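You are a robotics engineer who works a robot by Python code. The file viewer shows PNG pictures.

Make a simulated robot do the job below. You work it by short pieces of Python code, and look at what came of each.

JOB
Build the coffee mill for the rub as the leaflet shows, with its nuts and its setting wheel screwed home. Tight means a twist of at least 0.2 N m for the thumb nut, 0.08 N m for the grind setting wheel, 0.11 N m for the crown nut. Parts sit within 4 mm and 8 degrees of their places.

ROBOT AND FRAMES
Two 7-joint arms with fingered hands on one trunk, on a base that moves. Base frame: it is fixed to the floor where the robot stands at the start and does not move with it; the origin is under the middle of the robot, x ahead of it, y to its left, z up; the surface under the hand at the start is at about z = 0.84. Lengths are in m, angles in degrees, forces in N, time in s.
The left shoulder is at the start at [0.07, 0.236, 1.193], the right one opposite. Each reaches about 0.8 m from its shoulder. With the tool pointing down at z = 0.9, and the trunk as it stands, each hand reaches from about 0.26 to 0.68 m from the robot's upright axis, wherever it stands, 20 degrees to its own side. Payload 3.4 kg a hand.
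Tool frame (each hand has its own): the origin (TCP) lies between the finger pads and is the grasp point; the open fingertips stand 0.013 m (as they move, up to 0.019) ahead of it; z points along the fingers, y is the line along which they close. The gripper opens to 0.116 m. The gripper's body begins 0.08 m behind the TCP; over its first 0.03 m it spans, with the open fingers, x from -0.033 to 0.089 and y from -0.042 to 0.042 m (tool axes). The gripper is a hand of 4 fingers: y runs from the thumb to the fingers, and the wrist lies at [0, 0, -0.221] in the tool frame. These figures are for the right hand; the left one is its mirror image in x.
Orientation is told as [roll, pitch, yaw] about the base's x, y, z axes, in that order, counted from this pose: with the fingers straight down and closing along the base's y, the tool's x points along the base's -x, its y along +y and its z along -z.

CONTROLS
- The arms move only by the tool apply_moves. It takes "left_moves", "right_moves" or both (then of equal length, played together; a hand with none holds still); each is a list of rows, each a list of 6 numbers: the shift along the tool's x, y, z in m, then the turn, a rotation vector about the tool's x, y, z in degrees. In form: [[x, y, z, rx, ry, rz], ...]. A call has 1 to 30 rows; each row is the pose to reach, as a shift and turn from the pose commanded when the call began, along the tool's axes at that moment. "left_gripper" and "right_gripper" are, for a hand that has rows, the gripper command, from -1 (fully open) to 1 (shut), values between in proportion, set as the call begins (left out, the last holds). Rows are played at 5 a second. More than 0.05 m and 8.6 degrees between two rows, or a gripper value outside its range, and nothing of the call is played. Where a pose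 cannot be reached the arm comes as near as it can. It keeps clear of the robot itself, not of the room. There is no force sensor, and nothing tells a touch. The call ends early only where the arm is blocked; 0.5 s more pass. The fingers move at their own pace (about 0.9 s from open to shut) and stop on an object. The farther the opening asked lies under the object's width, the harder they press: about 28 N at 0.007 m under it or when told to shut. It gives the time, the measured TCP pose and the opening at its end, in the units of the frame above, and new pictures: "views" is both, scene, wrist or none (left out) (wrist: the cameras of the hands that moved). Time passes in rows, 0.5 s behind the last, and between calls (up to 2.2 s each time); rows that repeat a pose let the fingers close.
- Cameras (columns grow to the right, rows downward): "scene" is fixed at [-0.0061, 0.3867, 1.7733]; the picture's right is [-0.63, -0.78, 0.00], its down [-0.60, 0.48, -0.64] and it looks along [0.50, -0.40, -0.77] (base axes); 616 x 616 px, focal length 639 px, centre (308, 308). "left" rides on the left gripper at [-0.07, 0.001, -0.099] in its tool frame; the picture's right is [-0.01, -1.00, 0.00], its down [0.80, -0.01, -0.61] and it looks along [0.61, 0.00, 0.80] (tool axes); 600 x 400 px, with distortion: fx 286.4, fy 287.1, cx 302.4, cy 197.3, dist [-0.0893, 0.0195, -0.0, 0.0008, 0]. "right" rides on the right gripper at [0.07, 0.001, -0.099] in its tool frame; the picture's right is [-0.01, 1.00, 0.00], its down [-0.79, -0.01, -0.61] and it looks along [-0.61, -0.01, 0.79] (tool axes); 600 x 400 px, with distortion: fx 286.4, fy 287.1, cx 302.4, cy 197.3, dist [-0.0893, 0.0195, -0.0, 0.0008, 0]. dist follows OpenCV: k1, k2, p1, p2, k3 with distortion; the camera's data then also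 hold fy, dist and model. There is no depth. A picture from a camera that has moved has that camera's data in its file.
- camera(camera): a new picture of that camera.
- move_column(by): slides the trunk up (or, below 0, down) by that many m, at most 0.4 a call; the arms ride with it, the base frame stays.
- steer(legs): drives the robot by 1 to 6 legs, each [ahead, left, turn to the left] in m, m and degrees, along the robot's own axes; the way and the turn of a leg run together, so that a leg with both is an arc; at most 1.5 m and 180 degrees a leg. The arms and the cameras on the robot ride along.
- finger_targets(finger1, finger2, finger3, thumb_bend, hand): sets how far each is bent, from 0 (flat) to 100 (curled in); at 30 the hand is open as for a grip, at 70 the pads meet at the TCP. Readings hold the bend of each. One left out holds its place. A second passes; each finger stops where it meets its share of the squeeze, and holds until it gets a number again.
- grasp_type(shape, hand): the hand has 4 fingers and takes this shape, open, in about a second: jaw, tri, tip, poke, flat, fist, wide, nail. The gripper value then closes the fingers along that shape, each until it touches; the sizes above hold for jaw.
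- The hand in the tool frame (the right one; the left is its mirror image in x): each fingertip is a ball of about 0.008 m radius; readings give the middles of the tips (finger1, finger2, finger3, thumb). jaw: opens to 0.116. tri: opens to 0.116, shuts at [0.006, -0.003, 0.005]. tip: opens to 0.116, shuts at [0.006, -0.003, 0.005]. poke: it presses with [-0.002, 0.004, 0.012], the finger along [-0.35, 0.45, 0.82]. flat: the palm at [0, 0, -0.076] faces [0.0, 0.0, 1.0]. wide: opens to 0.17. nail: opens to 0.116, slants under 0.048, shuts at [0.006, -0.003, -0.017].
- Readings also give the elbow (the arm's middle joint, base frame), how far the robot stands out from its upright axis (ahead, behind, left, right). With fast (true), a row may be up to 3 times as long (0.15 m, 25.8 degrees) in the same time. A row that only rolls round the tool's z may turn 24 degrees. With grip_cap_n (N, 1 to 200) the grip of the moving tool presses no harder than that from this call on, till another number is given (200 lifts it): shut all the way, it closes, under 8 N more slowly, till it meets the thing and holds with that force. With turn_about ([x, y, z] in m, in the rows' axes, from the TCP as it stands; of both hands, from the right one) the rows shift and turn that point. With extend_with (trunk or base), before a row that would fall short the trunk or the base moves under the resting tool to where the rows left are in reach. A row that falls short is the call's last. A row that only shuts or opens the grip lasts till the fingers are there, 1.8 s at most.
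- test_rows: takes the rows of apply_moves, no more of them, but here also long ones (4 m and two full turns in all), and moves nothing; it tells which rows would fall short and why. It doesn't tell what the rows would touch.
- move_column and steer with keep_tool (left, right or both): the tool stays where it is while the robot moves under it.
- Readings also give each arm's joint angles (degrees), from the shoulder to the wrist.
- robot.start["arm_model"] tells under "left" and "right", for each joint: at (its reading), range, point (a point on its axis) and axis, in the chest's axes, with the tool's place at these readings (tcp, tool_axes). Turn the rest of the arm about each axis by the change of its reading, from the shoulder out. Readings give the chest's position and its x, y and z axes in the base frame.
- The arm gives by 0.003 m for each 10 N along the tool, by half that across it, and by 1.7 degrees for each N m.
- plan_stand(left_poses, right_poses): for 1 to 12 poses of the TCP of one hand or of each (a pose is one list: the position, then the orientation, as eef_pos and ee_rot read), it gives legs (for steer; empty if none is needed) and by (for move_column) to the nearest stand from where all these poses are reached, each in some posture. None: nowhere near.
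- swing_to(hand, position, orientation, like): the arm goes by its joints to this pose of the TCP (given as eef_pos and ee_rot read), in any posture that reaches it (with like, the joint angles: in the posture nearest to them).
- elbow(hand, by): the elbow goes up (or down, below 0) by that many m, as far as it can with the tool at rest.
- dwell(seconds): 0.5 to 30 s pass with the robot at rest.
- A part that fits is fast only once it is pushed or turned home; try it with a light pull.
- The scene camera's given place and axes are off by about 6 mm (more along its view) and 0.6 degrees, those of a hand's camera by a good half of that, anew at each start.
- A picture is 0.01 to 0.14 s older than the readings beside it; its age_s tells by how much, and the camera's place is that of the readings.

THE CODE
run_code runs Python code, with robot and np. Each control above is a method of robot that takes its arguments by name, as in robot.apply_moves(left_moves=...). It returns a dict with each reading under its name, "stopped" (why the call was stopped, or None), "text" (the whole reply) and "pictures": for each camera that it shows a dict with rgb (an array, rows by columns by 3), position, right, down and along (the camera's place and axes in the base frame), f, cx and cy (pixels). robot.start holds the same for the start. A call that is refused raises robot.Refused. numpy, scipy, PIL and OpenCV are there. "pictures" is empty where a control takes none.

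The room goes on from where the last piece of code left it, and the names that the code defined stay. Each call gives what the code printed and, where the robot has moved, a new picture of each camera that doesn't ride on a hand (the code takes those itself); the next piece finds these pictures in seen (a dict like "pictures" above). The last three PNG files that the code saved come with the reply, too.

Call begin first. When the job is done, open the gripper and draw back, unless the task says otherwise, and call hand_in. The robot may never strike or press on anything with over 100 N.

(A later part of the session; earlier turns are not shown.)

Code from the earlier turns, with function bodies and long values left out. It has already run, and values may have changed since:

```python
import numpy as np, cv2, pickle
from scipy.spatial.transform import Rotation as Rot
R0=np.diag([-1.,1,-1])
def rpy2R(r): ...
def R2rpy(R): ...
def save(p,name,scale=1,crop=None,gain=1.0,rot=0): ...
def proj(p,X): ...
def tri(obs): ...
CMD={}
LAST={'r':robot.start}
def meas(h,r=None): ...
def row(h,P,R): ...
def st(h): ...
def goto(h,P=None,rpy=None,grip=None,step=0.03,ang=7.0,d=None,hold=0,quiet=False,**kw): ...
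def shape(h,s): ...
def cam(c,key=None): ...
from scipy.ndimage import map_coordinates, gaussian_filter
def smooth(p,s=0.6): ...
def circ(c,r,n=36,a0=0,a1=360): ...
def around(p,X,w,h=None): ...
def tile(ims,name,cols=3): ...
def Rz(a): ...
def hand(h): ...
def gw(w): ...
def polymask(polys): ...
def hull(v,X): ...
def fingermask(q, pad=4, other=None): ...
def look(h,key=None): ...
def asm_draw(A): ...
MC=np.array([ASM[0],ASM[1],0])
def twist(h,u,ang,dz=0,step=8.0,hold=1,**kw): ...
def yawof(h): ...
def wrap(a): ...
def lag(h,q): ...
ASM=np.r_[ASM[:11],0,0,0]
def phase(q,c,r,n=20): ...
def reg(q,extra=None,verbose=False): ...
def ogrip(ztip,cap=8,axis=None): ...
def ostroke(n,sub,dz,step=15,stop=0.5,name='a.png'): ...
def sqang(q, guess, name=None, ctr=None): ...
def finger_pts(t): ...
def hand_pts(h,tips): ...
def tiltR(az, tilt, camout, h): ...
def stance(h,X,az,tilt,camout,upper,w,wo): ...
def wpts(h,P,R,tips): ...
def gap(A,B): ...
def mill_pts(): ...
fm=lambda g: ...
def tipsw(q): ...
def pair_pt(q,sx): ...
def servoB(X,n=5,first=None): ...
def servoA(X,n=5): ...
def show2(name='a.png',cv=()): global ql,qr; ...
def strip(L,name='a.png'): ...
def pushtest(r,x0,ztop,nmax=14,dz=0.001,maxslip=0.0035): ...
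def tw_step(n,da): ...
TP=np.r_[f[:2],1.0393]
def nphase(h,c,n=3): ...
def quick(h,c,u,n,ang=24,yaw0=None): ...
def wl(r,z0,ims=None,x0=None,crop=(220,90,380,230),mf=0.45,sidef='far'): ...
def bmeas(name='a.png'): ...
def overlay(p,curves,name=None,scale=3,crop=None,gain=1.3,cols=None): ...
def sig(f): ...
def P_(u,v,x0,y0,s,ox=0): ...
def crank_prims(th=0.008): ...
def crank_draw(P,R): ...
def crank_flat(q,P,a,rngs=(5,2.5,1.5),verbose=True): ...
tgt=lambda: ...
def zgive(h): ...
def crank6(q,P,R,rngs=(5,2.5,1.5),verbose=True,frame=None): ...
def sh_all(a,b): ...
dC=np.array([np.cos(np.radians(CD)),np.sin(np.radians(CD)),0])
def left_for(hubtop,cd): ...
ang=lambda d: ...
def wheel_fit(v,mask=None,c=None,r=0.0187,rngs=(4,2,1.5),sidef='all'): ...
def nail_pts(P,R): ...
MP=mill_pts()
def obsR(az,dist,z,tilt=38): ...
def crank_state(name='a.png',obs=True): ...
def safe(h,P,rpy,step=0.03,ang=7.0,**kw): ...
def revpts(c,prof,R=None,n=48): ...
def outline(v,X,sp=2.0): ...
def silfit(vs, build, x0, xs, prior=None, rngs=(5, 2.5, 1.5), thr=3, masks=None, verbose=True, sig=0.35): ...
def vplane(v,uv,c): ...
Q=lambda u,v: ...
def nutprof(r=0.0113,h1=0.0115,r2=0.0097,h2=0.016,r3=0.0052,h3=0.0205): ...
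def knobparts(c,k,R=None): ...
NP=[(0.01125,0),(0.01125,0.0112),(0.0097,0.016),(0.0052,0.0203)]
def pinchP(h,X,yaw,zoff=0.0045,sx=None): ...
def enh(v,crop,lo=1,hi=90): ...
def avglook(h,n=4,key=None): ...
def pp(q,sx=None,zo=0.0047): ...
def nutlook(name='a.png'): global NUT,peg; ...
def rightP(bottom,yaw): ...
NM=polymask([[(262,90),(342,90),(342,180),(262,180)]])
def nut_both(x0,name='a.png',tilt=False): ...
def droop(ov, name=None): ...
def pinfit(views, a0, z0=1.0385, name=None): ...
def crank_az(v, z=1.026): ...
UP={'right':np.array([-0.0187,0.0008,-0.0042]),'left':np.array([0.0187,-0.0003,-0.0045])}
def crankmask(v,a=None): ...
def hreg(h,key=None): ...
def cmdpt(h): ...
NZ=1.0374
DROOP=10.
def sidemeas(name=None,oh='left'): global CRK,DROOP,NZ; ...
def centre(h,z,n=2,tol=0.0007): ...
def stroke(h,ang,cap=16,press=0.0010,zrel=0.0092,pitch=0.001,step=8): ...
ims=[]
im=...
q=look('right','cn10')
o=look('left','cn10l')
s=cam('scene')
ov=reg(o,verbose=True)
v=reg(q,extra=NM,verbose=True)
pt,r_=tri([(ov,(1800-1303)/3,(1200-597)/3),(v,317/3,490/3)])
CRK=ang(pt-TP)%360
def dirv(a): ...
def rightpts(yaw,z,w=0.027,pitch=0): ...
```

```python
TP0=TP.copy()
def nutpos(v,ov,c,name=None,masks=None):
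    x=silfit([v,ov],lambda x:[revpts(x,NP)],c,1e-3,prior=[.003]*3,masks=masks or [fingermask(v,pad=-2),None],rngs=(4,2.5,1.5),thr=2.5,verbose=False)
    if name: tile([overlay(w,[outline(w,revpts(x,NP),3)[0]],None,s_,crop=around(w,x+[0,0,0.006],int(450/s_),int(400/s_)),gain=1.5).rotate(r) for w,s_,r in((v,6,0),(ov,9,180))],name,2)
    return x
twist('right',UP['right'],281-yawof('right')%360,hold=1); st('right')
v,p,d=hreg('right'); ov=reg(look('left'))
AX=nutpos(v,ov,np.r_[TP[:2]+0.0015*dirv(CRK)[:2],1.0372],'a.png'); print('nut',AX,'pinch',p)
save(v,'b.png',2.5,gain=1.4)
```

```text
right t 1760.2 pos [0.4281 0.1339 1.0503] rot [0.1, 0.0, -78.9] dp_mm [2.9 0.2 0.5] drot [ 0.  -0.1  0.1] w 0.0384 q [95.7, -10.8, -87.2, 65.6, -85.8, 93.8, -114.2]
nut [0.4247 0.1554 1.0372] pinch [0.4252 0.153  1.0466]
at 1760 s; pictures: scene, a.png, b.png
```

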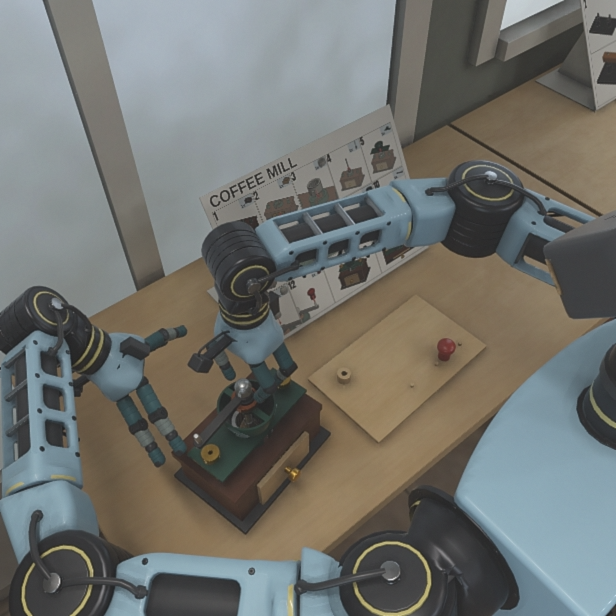

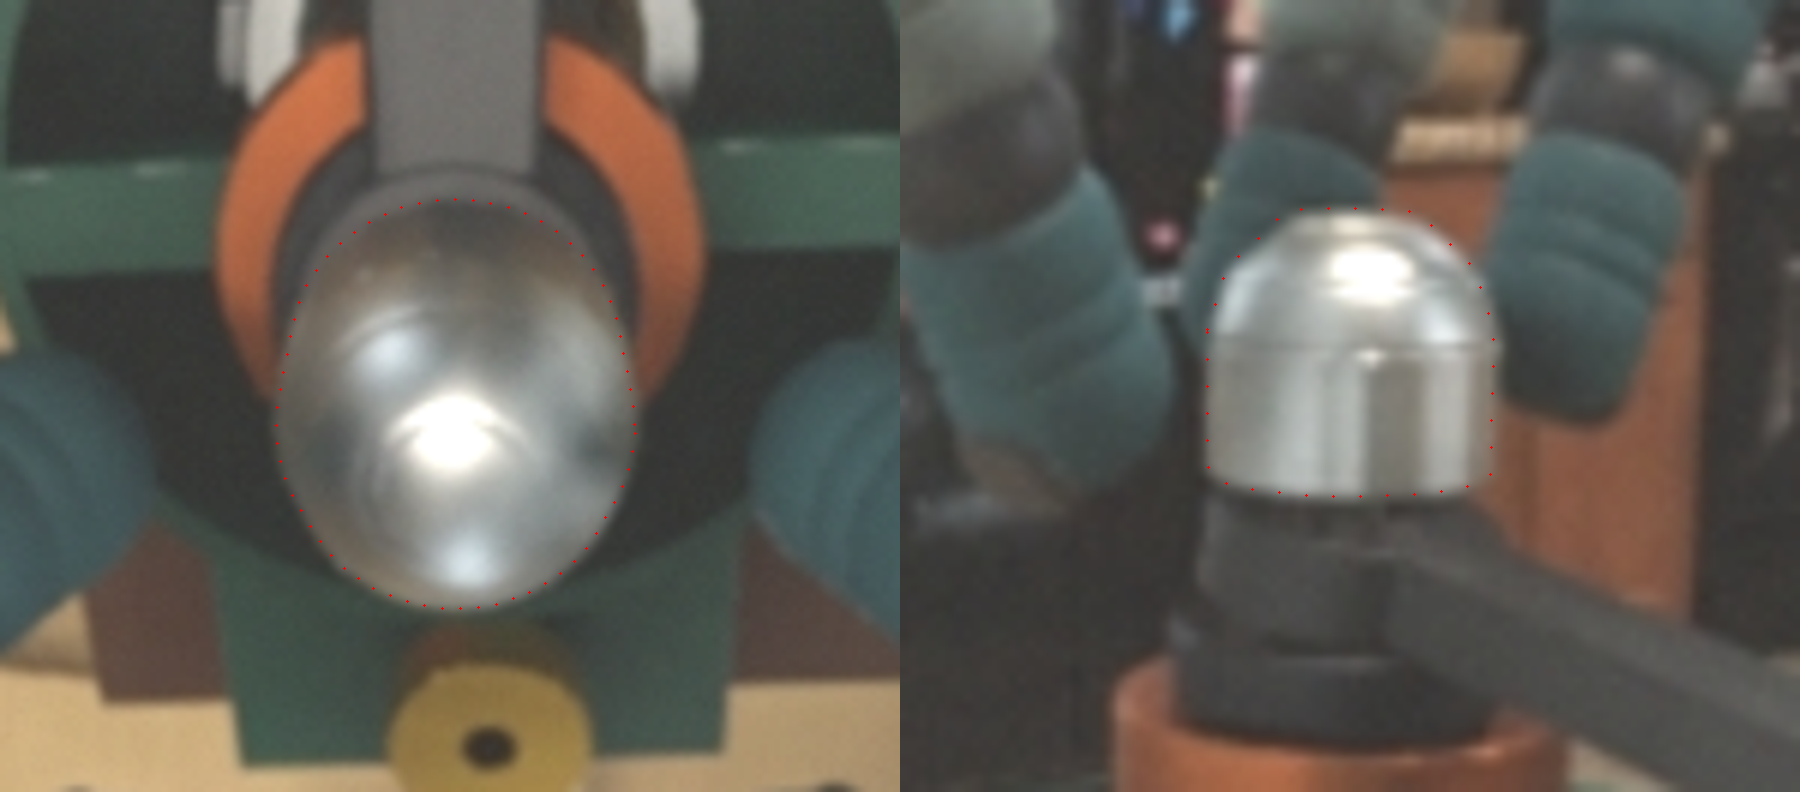

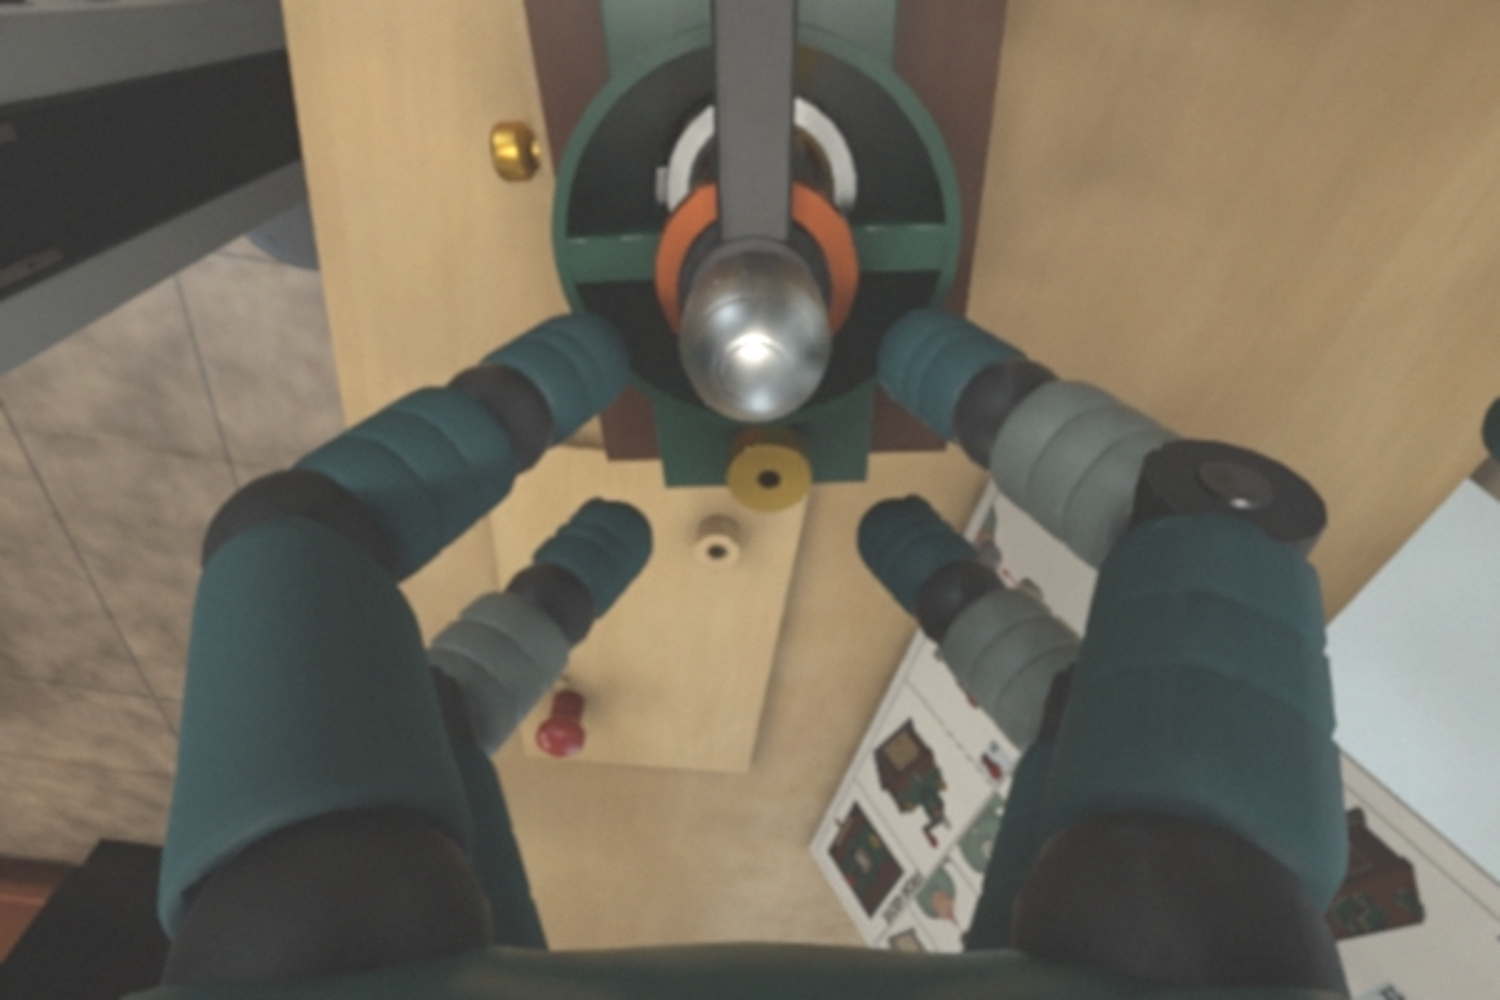

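```python
def AXf(a): return MC[:2]+[-0.0001,-0.0001]+0.0012*dirv(a)[:2]
def centre(h,z,n=2,tol=0.0007):
    for i in range(n+1):
        v,p,d=hreg(h); e=np.r_[AXf(CRK),z]-p
        if np.abs(e).max()<tol or i==n: break
        if np.abs(e).max()>0.005: print('far',e); LAST['bad']=True; break
        goto(h,d=0.8*e,hold=1,quiet=True)
    return e,d
def armaz(v,a0,span=60):
    # crank direction from a top view: best pair of straight edges 12 mm apart, r 0.02..0.046
    im=smooth(v); best=[]
    for a in np.arange(a0-span,a0+span,0.5):
        d=dirv(a); n=np.cross([0,0,1],d); r=np.linspace(0.016,0.046,16); C=np.r_[AXf(a),0]+r[:,None]*d; C[:,2]=1.0315-np.tan(np.radians(DROOP))*(r-0.012); sc=0
        for s_ in(-1,1):
            A=proj(v,C+s_*0.0050*n); B=proj(v,C+s_*0.0075*n); ok=(A[:,1]>2)&(B[:,1]>2)
            f=lambda U:np.stack([map_coordinates(im[...,c],[U[:,1],U[:,0]],order=1,mode='nearest') for c in range(3)],1)
            fa,fb=f(A),f(B); sc+=np.mean(np.minimum(np.linalg.norm(fa-fb,axis=1),25)[ok])-1.5*np.mean(np.minimum(np.abs(fa-fa.mean(1,keepdims=True)).sum(1),30)[ok]) if ok.sum()>3 else -50
        best.append((sc,a))
    return max(best)[1]%360
NZ=AX[2]; DROOP=10; print('az check',armaz(v,100))
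print(centre('right',NZ+0.0092))
goto('right',grip=1,hold=3,grip_cap_n=16,quiet=True)
twist('right',UP['right'],-38,step=4,hold=3)
goto('right',grip=gw(0.038),hold=2,quiet=True)
v,p,d=hreg('right'); CRK=armaz(v,80); print('crank',CRK)
ov=reg(look('left')); save(v,'a.png',2,gain=1.4); overlay(ov,[],None,2,gain=1.3).rotate(180).save('b.png')
```

```text
az check 101.0
(array([-0.0001, -0.0005,  0.0001]), array([-0.    ,  0.0003, -0.0001]))
crank 68.0
at 1769 s; pictures: scene, a.png, b.png
```

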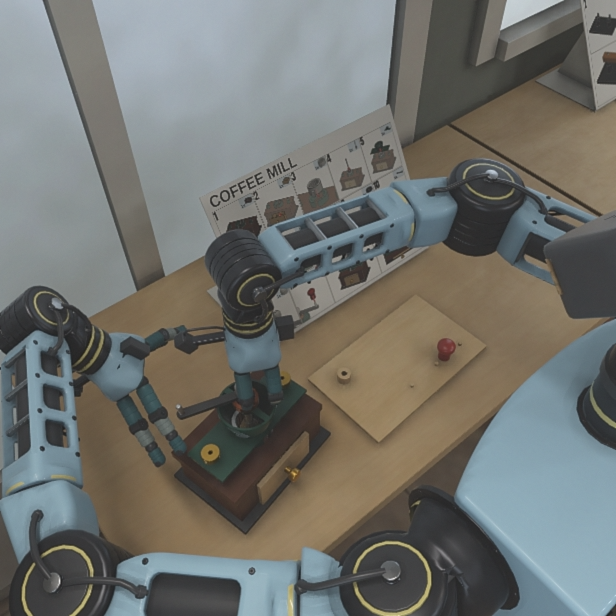

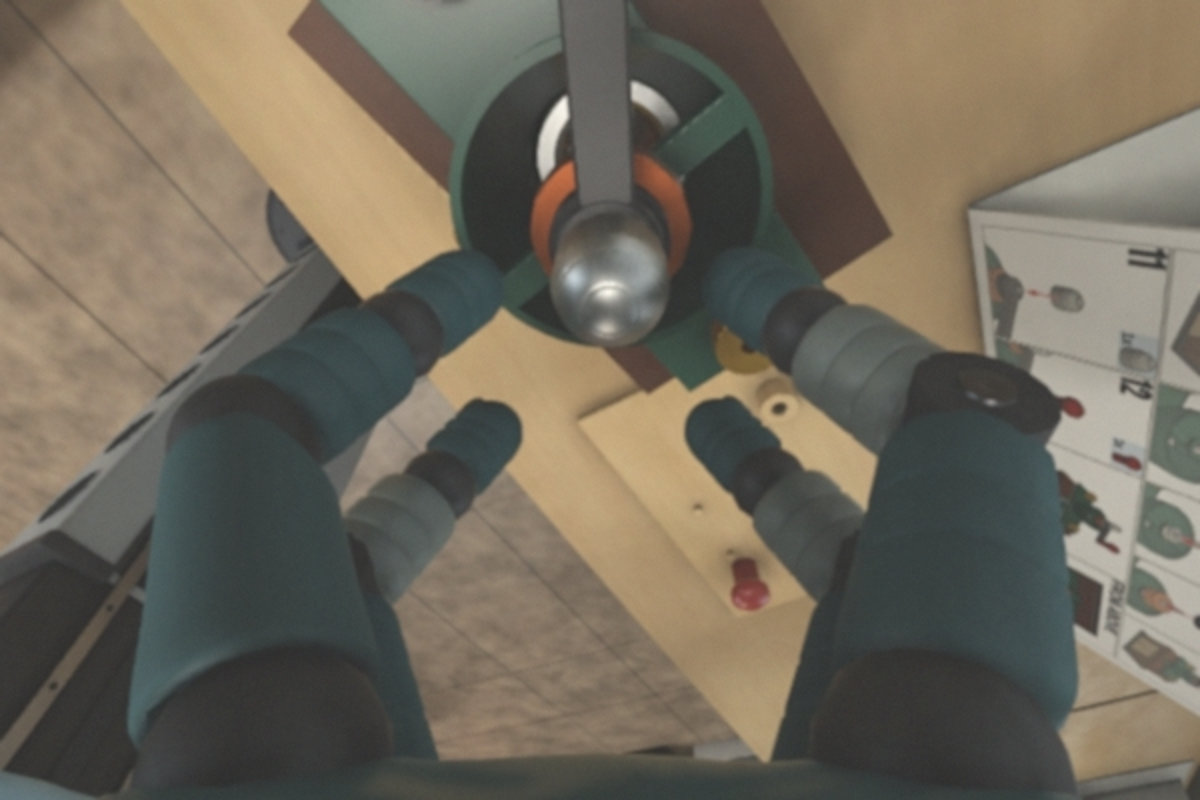

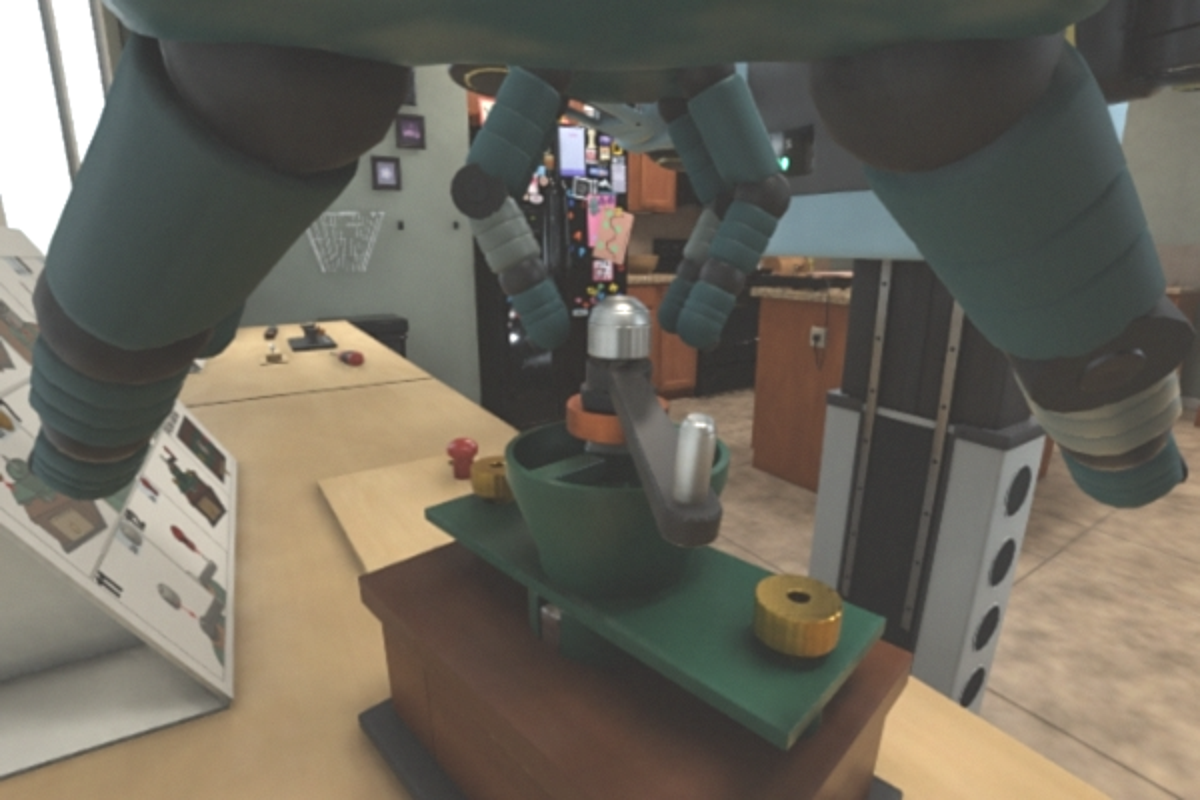

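```python
shape('left','jaw')
CAZ=67.5; CT=40; CZ=1.020; CR=0.072
def cagepose(az,z,r=None,tilt=None):
    P,R,tips,sx=stance('left',np.r_[AXf(az),z]+(r or CR)*dirv(az),az,tilt or CT,True,True,0.017,0.017); return P,R,sx
P,R,sxu=cagepose(CAZ,CZ+0.012); offL=meas('left')[0]-CMD['left'][0]+(ov['T'][0]-meas('left')[0]); print(offL,sxu)
ok=safe('left',P-offL,R,step=0.01,ang=4,hold=1)
goto('left',grip=gw(0.05),hold=2,quiet=True)
P,R,sxu=cagepose(CAZ,CZ); goto('left',P-offL,R,step=0.006,hold=1)
def lreg():
    o=look('left','cgl'); ov=reg(o,extra=crankmask(o)); return ov
ov=lreg(); tw=tipsw(ov); print(tw, (ov['T'][0]-meas('left')[0])*1000)
def crank_model(az,dr):
    d=dirv(az); Rt=Rot.from_rotvec(np.cross([0,0,1],d)*np.radians(dr)).as_matrix(); piv=np.r_[AXf(az),1.0245]+0.012*d; Rw=Rz(np.radians(az))
    W=lambda X:(np.array(X)@Rw.T+np.r_[AXf(az),0]-piv)@Rt.T+piv
    return W(revpts([0.0878,0,0],[(0.004,1.032),(0.004,1.0495),(0.003,1.051)],n=24)),W(np.vstack([revpts([0.0878,0,0],[(0.007,1.0245),(0.007,1.0315)],n=24),[[0.012,s*0.006,z] for s in(-1,1) for z in(1.0245,1.0315)]]))
overlay(ov,[outline(ov,X,3)[0] for X in crank_model(CRK,10.5)]+[tw,asm_draw(ASM)],None,3,gain=1.3).rotate(180).save('a.png')
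```

```text
[0.0058 0.0001 0.002 ] 0.019
left t 1771.1 pos [0.4598 0.2381 1.0236] rot [-0.1, 39.3, 67.7] dp_mm [5.7 0.2 2.3] drot [ 0.6 -0.3  0.3] w 0.116 q [71.6, 60.0, -69.5, 85.2, -60.2, 92.1, 2.9]
left t 1774.2 pos [0.4595 0.238  1.0111] rot [0.0, 39.5, 67.6] dp_mm [5.4 0.1 1.8] drot [ 0.5 -0.2  0.1] w 0.0495 q [70.3, 59.8, -69.9, 84.9, -60.7, 90.9, 1.8]
[[0.4328 0.2598 0.9953]
 [0.4217 0.2344 1.0197]
 [0.4836 0.2079 1.0198]
 [0.4942 0.2344 0.9966]] [-0.1506 -1.1488  0.3204]
at 1774 s; pictures: scene, a.png
```

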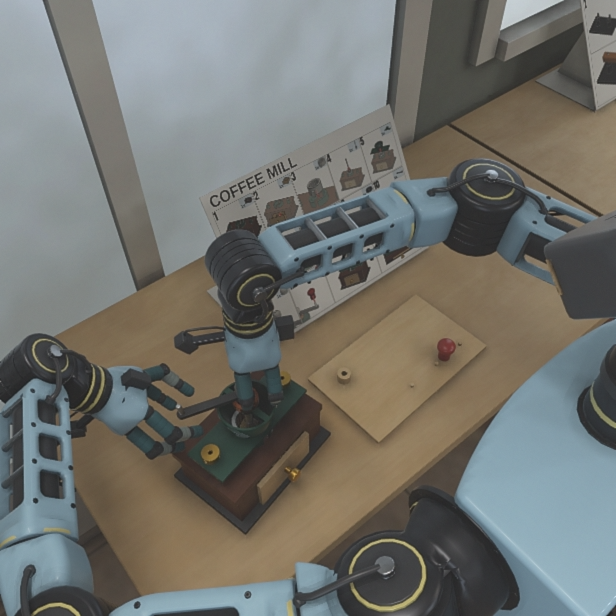

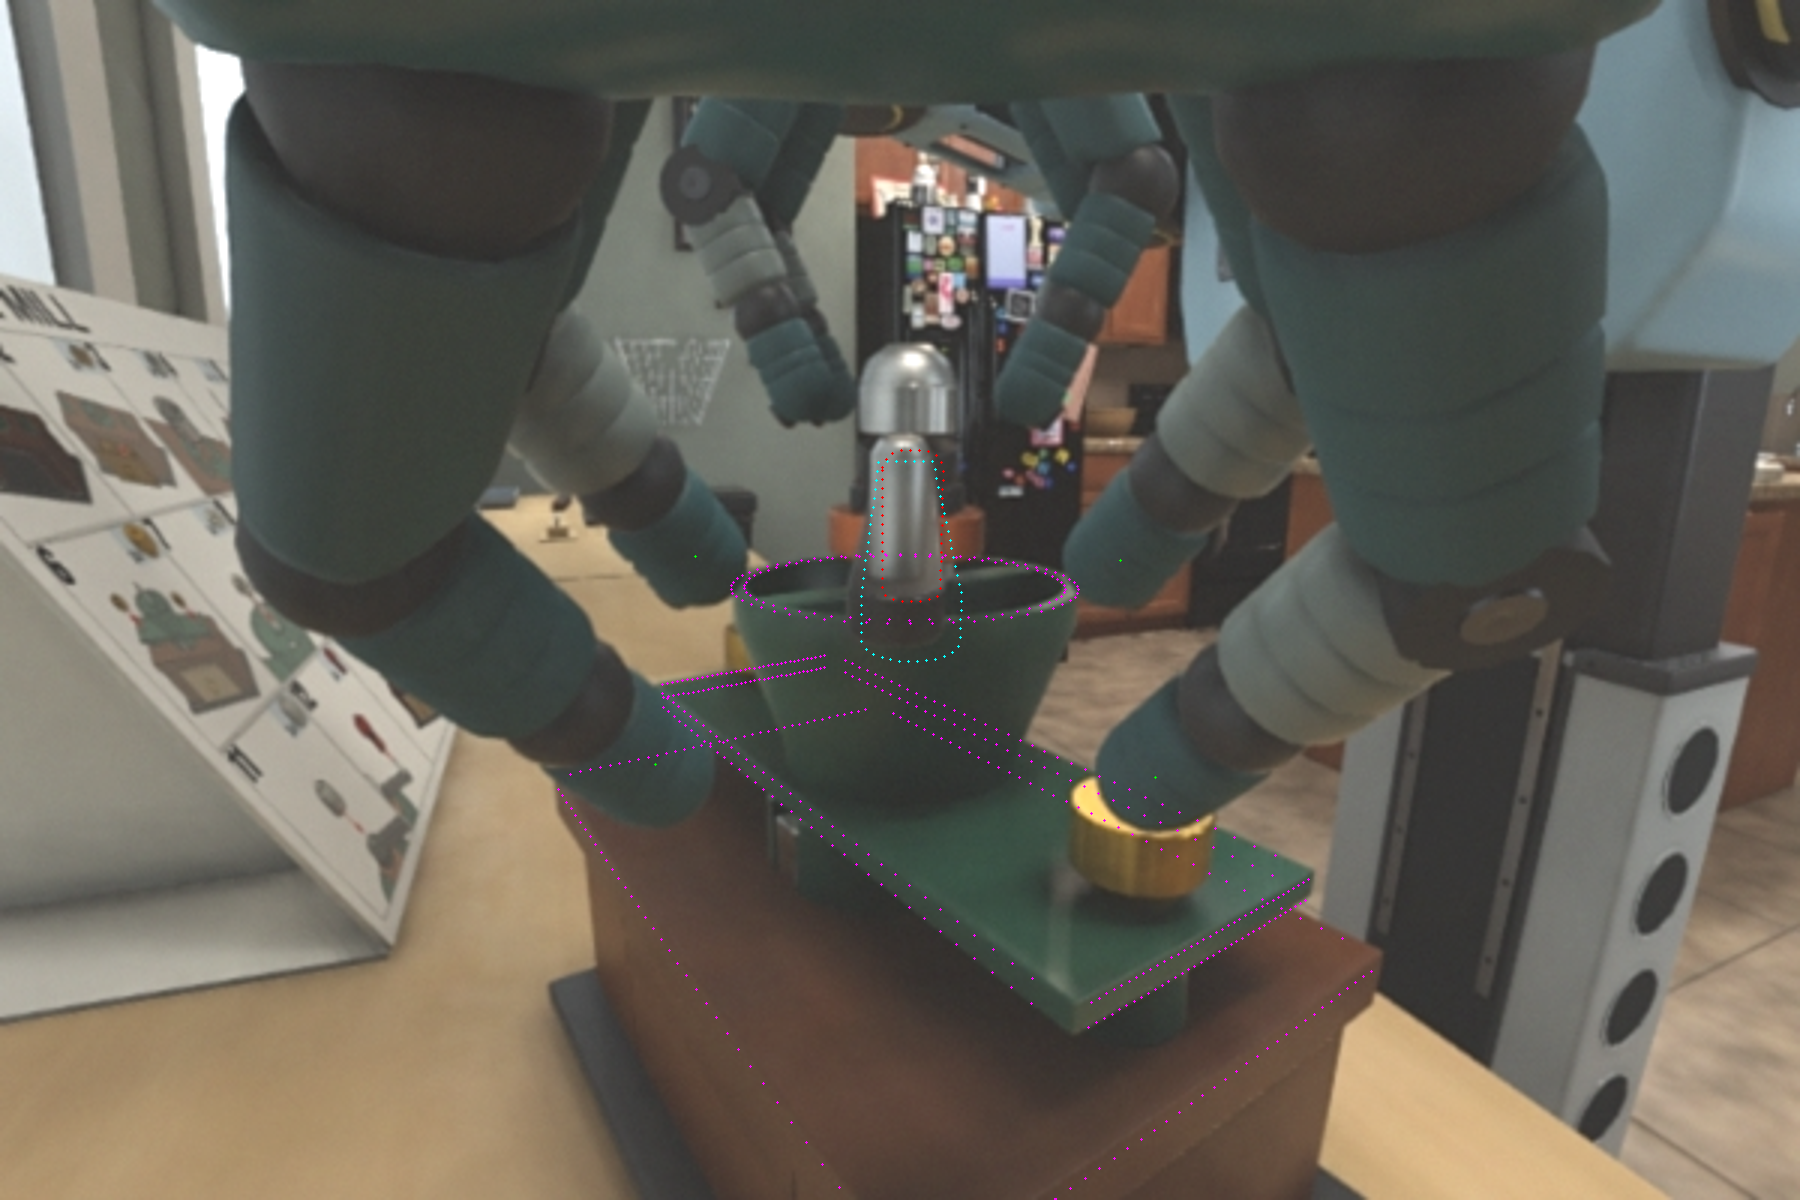

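```python
goto('left',grip=gw(0.017),hold=4,grip_cap_n=200); hand('left')
CRK=67.3; DROOP=9.
def cagemeas():
    global CRK,DROOP,NZ
    ov=lreg()
    x=silfit([ov],lambda x:[crank_model(x[0],x[1])[0]],[CRK,DROOP],0.5,rngs=(6,3,1.5),thr=3,verbose=False,prior=[3,3]); CRK,DROOP=x
    pin=crank_model(CRK,DROOP); m=polymask([hull(ov,X)[:,0].astype(int) for X in pin]); m=cv2.dilate(m.astype(np.uint8),np.ones((5,5),np.uint8))>0
    lat=np.cross([0,0,1],dirv(CRK)); c=lambda x:np.r_[AXf(CRK),x[0]]+x[1]*lat
    y=silfit([ov],lambda x:[revpts(c(x),NP)],[NZ,0],1e-3,rngs=(3,2,1.5),thr=3,verbose=False,masks=[m],prior=[.002,.002]); NZ=y[0]
    return overlay(ov,[outline(ov,pin[0],4)[0],outline(ov,revpts(c(y),NP),4)[0]],None,3.5,crop=(235,150,365,300),gain=1.5).rotate(180),ov
def cycle(ang=108,y0=None,**kw):
    y0=CAZ+180+54 if y0 is None else y0
    twist('right',UP['right'],wrap(y0-yawof('right')),dz=kw.get('press',0.0)*0.0,hold=1)
    r=stroke('right',ang,**kw)
    return r
def midview():
    twist('right',UP['right'],wrap(CAZ+180-yawof('right')),hold=1)
    return cagemeas()
ims=[cagemeas()[0]]; print(round(CRK,1),round(DROOP,1),round(NZ,4))
for k in range(2):
    r=cycle(press=0)
    if LAST['bad']: break
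    im,ov=midview(); ims.append(im); print(k,r,'crank',round(CRK,1),'droop',round(DROOP,1),'NZ',round(NZ,4))
tile(ims,'a.png',4); v,p,d=hreg('right'); save(v,'b.png',2,gain=1.4); print('armaz',armaz(v,67,30))
```

```text
left t 1775.9 pos [0.4596 0.238  1.0111] rot [-0.1, 39.4, 67.6] dp_mm [5.5 0.1 1.8] drot [ 0.5 -0.3  0.2] w 0.0164 q [70.3, 59.8, -69.9, 84.9, -60.8, 90.9, 1.8]
  left w 0.0164 bend [64.0, 64.0, 64.0, 65.0] tips mm [[-18.8, 16.1, 5.3], [18.7, 17.3, 4.8], [19.2, -16.7, 5.0], [-17.8, -15.6, 4.9]]
67.4 8.7 1.0372
0 {'e': [-0.1, 0.5, 0.1], 'reg': [0.0, 0.7, 0.6], 'gap': (np.float64(33.0), np.float64(32.0)), 'give': np.float64(0.7), 'lag': np.float64(0.0)} crank 67.2 droop 9.0 NZ 1.0369
1 {'e': [0.0, -0.1, -0.3], 'reg': [-0.4, -0.2, 0.2], 'gap': (np.float64(32.8), np.float64(33.2)), 'give': np.float64(-0.4), 'lag': np.float64(0.2)} crank 67.3 droop 9.5 NZ 1.0369
armaz 66.5
at 1801 s; pictures: scene, a.png, b.png
```

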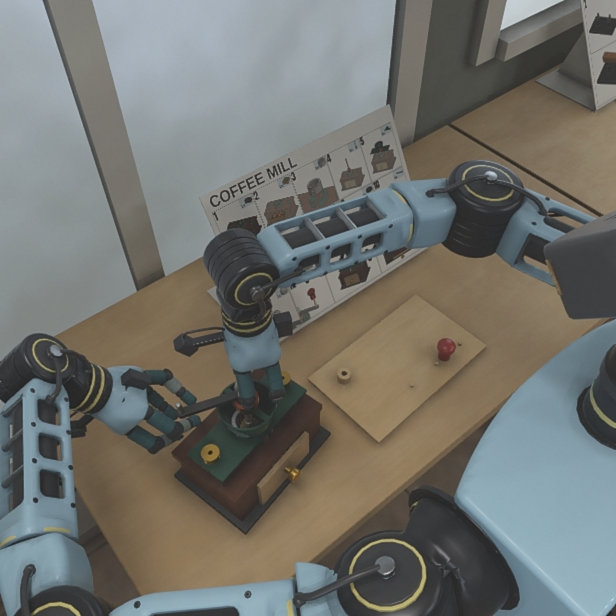

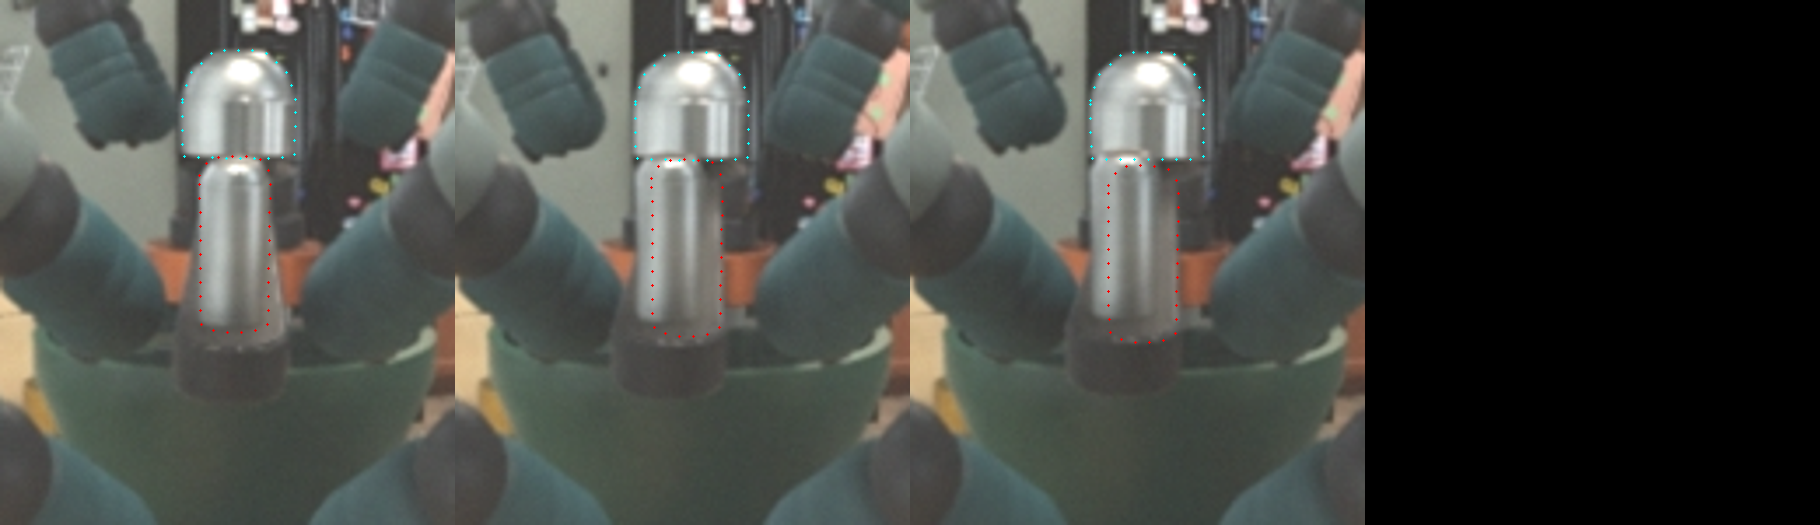

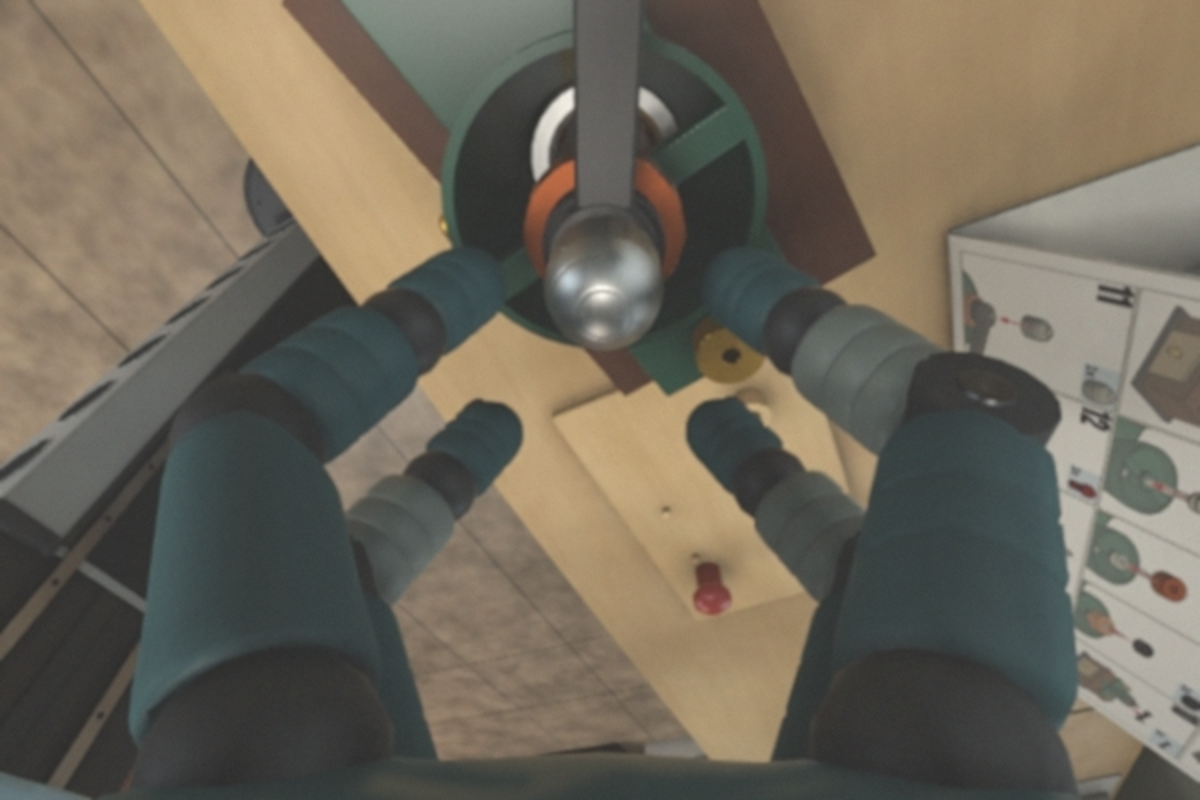

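```python
def pinrow(ov):
    # height of the arm's end: dark end against the hopper, lower edge
    im=smooth(ov); c=proj(ov,np.r_[AXf(CRK),1.015]+0.09*dirv(CRK)); return c
def cview(ov,name=None,sc=5):
    lat=np.cross([0,0,1],dirv(CRK)); c=np.r_[AXf(CRK),0]
    scale_n=np.array([c+lat*0.017+[0,0,z] for z in np.arange(1.0325,1.0376,0.001)]+[c+lat*0.017+[0,0,z+0.0203] for z in np.arange(1.0325,1.0376,0.001)])
    scale_p=np.array([c+0.0878*dirv(CRK)-lat*0.010+[0,0,z] for z in np.arange(1.039,1.0511,0.002)])
    im=overlay(ov,[scale_n,scale_p,tipsw(ov)],None,sc,crop=(240,165,360,300),gain=1.5).rotate(180)
    if name: im.save(name)
    return im
def nutz(ov):
    global NZ
    m=polymask([hull(ov,np.vstack([crank_model(CRK+d,dr)[0] for d in(-1,1) for dr in(-1,10)]))[:,0].astype(int)])
    lat=np.cross([0,0,1],dirv(CRK)); c=lambda x:np.r_[AXf(CRK),x[0]]+x[1]*lat
    y=silfit([ov],lambda x:[revpts(c(x),NP)],[NZ,0],1e-3,rngs=(3,2,1.5),thr=3,verbose=False,masks=[m],prior=[.002,.002]); return y
CRK=66.5; ims=[cview(lreg())]
for k in range(4):
    r=cycle(press=0)
    if LAST['bad']: break
    NZ-=0.0003; print(k,r)
    if k%2:
        twist('right',UP['right'],wrap(CAZ+180-yawof('right')),hold=1); ov=lreg(); ims.append(cview(ov)); print(nutz(ov),NZ)
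tile(ims,'a.png',3)
```

```text
0 {'e': [0.3, 0.2, -0.6], 'reg': [-0.2, 1.2, 0.1], 'gap': (np.float64(37.8), np.float64(31.0)), 'give': np.float64(-0.3), 'lag': np.float64(0.2)}
1 {'e': [0.1, -0.9, 0.1], 'reg': [-0.0, -0.1, 0.6], 'gap': (np.float64(39.0), np.float64(31.8)), 'give': np.float64(-1.2), 'lag': np.float64(0.4)}
[ 1.038  -0.0009] 1.0362995378604036
2 {'e': [-0.1, -0.5, -0.2], 'reg': [0.1, 1.2, 0.1], 'gap': (np.float64(38.3), np.float64(32.9)), 'give': np.float64(0.6), 'lag': np.float64(0.1)}
3 {'e': [0.1, -0.0, -0.1], 'reg': [-0.0, 0.8, -0.4], 'gap': (np.float64(33.3), np.float64(31.9)), 'give': np.float64(-1.0), 'lag': np.float64(0.1)}
[1.036  0.0003] 1.0356995378604037
at 1846 s; pictures: scene, a.png
```

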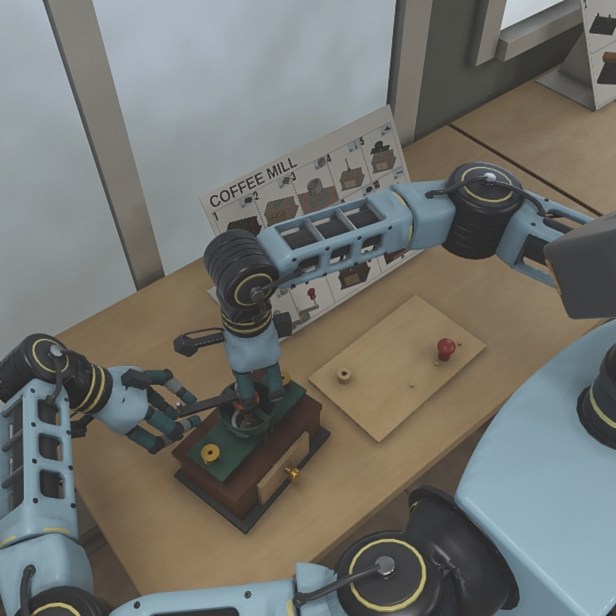

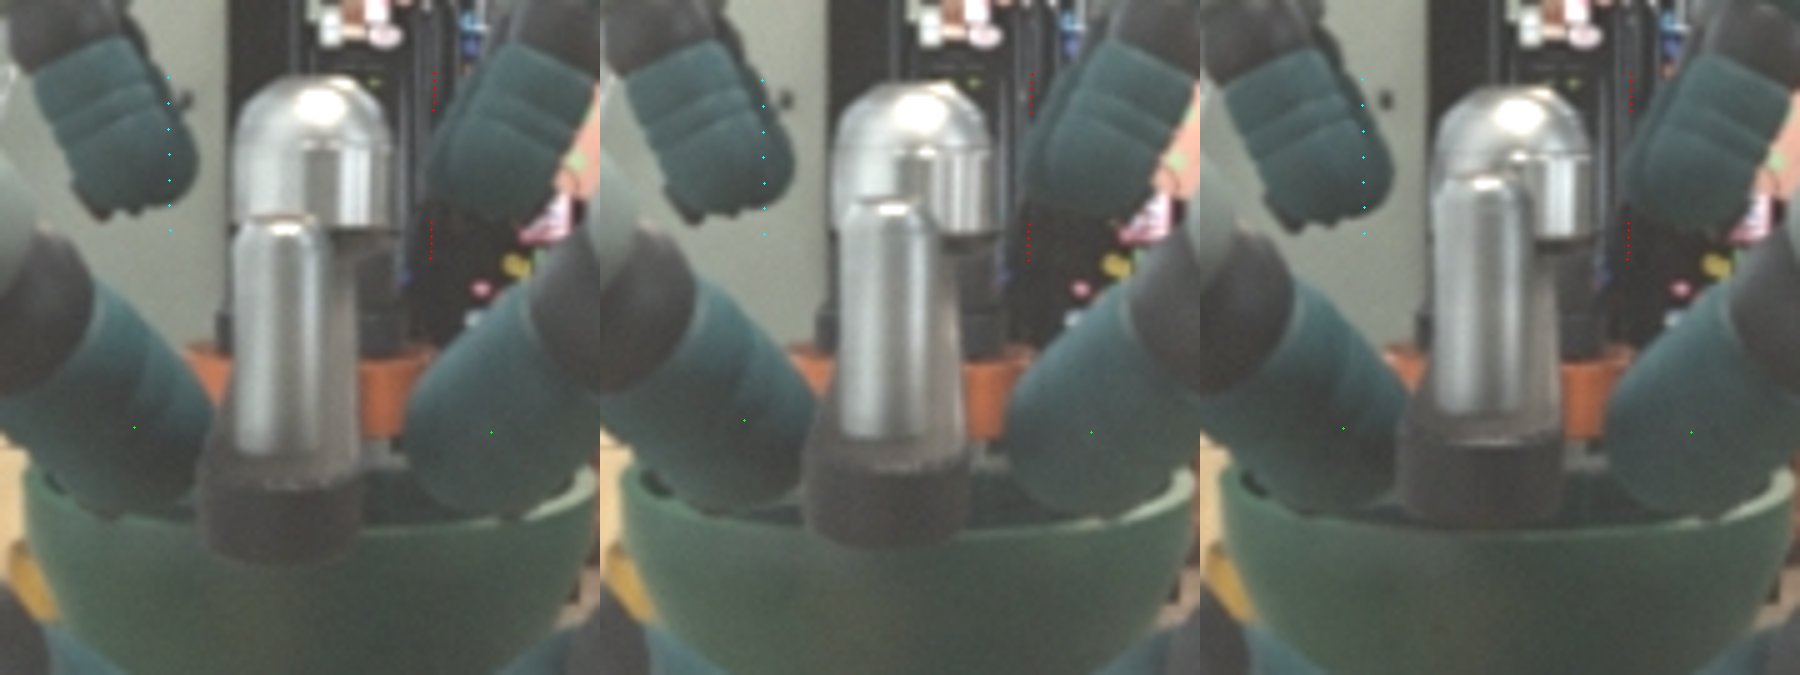

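```python
def stroke(h,ang,cap=16,press=0.0,zrel=0.0092,pitch=0.0011,step=8,hold=4,opn=True):
    e,d=centre(h,NZ+zrel)
    if LAST['bad']: return None
    goto(h,grip=1,hold=hold,grip_cap_n=cap,quiet=True); t=np.array(LAST['r'][h+'_fingertips'])
    if press: goto(h,d=[0,0,-press],quiet=True)
    twist(h,UP[h],-ang,dz=-pitch*ang/360,step=step,hold=2); t2=np.array(LAST['r'][h+'_fingertips']); g=zgive(h); lg=lag(h,{'T':meas(h)})
    if opn: goto(h,grip=gw(0.036),hold=2,quiet=True)
    return dict(e=np.round(e*1000,1).tolist(),reg=np.round(d*1000,1).tolist(),gap=np.round([(t[0,1]-t[3,1])*1000,(t2[0,1]-t2[3,1])*1000],1).tolist(),give=float(round(g,1)),lag=float(round(lg[2],2)))
goto('left',d=[0,0,0.004],step=0.002,hold=1,quiet=True)
NZ=1.0356; ims=[cview(lreg())]
for k in range(4):
    r=cycle(104,CAZ+180+52)
    if LAST['bad']: break
    NZ-=0.00032; print(k,r)
    if k%2:
        twist('right',UP['right'],wrap(CAZ+180-yawof('right')),hold=1); ov=lreg(); ims.append(cview(ov)); print(NZ,(ov['T'][0]-meas('left')[0])*1000)
tile(ims,'a.png',3)
```

```text
0 {'e': [-0.1, -0.3, 0.5], 'reg': [0.6, 1.2, 0.2], 'gap': [32.2, 31.0], 'give': 0.5, 'lag': 0.2}
1 {'e': [-0.4, 0.3, -0.1], 'reg': [0.0, 1.2, -0.0], 'gap': [37.6, 32.2], 'give': 0.7, 'lag': -0.2}
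1.0349599999999999 [ 0.0479 -0.8432  0.8365]
2 {'e': [-0.3, 0.0, 0.0], 'reg': [-0.1, 0.4, 0.2], 'gap': [33.0, 32.4], 'give': -0.1, 'lag': 0.3}
3 {'e': [-0.0, -0.3, 0.0], 'reg': [-0.6, 1.2, 0.4], 'gap': [34.4, 33.5], 'give': -0.2, 'lag': 0.2}
1.0343199999999997 [ 0.0076 -0.8303  0.8037]
at 1893 s; pictures: scene, a.png
```

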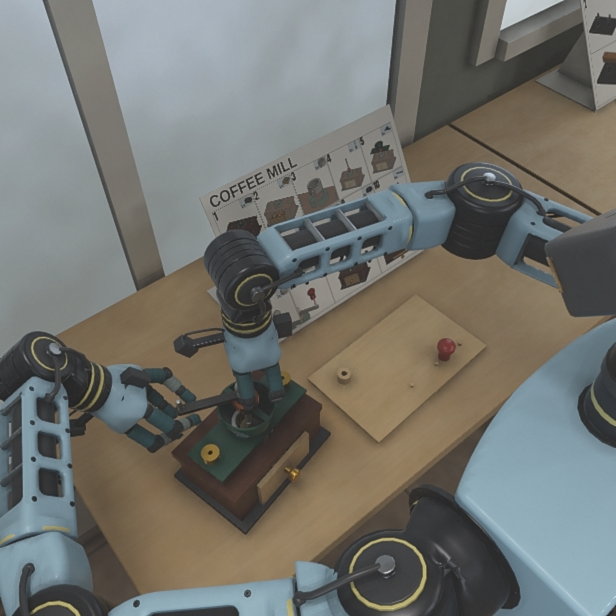

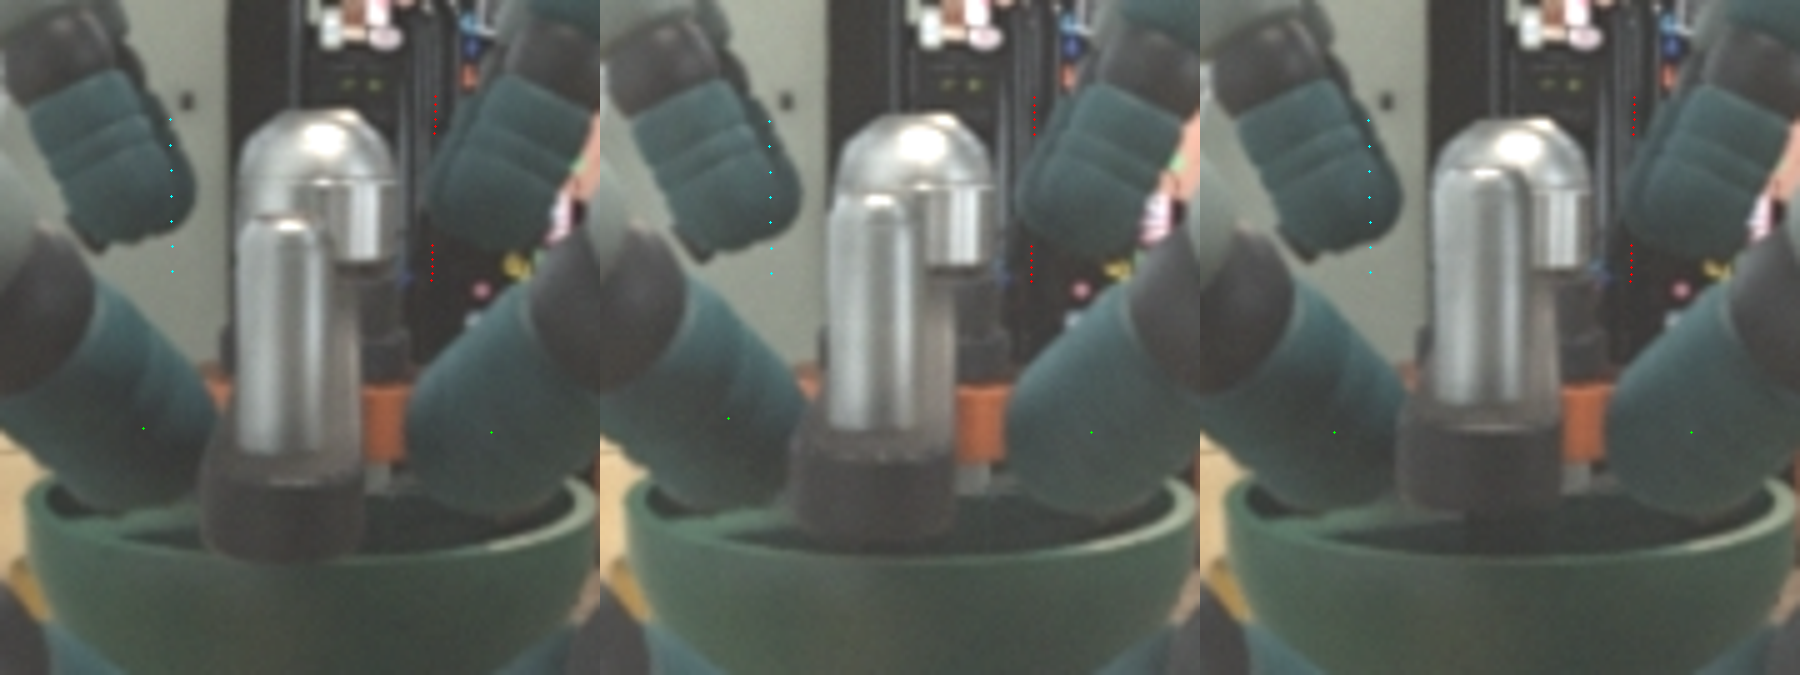

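```python
goto('left',d=[0,0,0.0035],step=0.002,hold=1,quiet=True)
NZ=1.0344; ims=[cview(lreg())]; ims2=[ims[0]]
for k in range(2):
    r=cycle(100,CAZ+180+50,opn=False)
    if LAST['bad']: break
    ims2.append(cview(lreg())); hand('left')
    goto('right',grip=gw(0.036),hold=2,quiet=True)
    NZ-=0.0003; print(k,r)
    twist('right',UP['right'],wrap(CAZ+180-yawof('right')),hold=1); ov=lreg(); ims.append(cview(ov)); print(NZ,(ov['T'][0]-meas('left')[0])*1000)
tile(ims+ims2,'a.png',3)
```

```text
left w 0.0168 bend [64.0, 64.0, 64.0, 65.0] tips mm [[-18.8, 16.1, 5.3], [18.7, 17.3, 4.8], [18.2, -16.6, 4.6], [-17.8, -15.6, 4.9]]
0 {'e': [-0.6, -0.1, -0.2], 'reg': [0.2, 1.1, 0.6], 'gap': [33.1, 34.2], 'give': 0.8, 'lag': 0.2}
1.0341 [-0.1765 -1.1472  0.033 ]
  left w 0.0168 bend [64.0, 64.0, 64.0, 65.0] tips mm [[-18.8, 16.1, 5.3], [18.7, 17.3, 4.8], [18.2, -16.6, 4.6], [-17.8, -15.6, 4.9]]
1 {'e': [-0.5, -0.1, -0.2], 'reg': [-0.7, 0.8, 0.9], 'gap': [38.9, 32.9], 'give': 1.5, 'lag': -0.1}
1.0338 [-0.164  -1.1828  0.0373]
at 1916 s; pictures: scene, a.png
```

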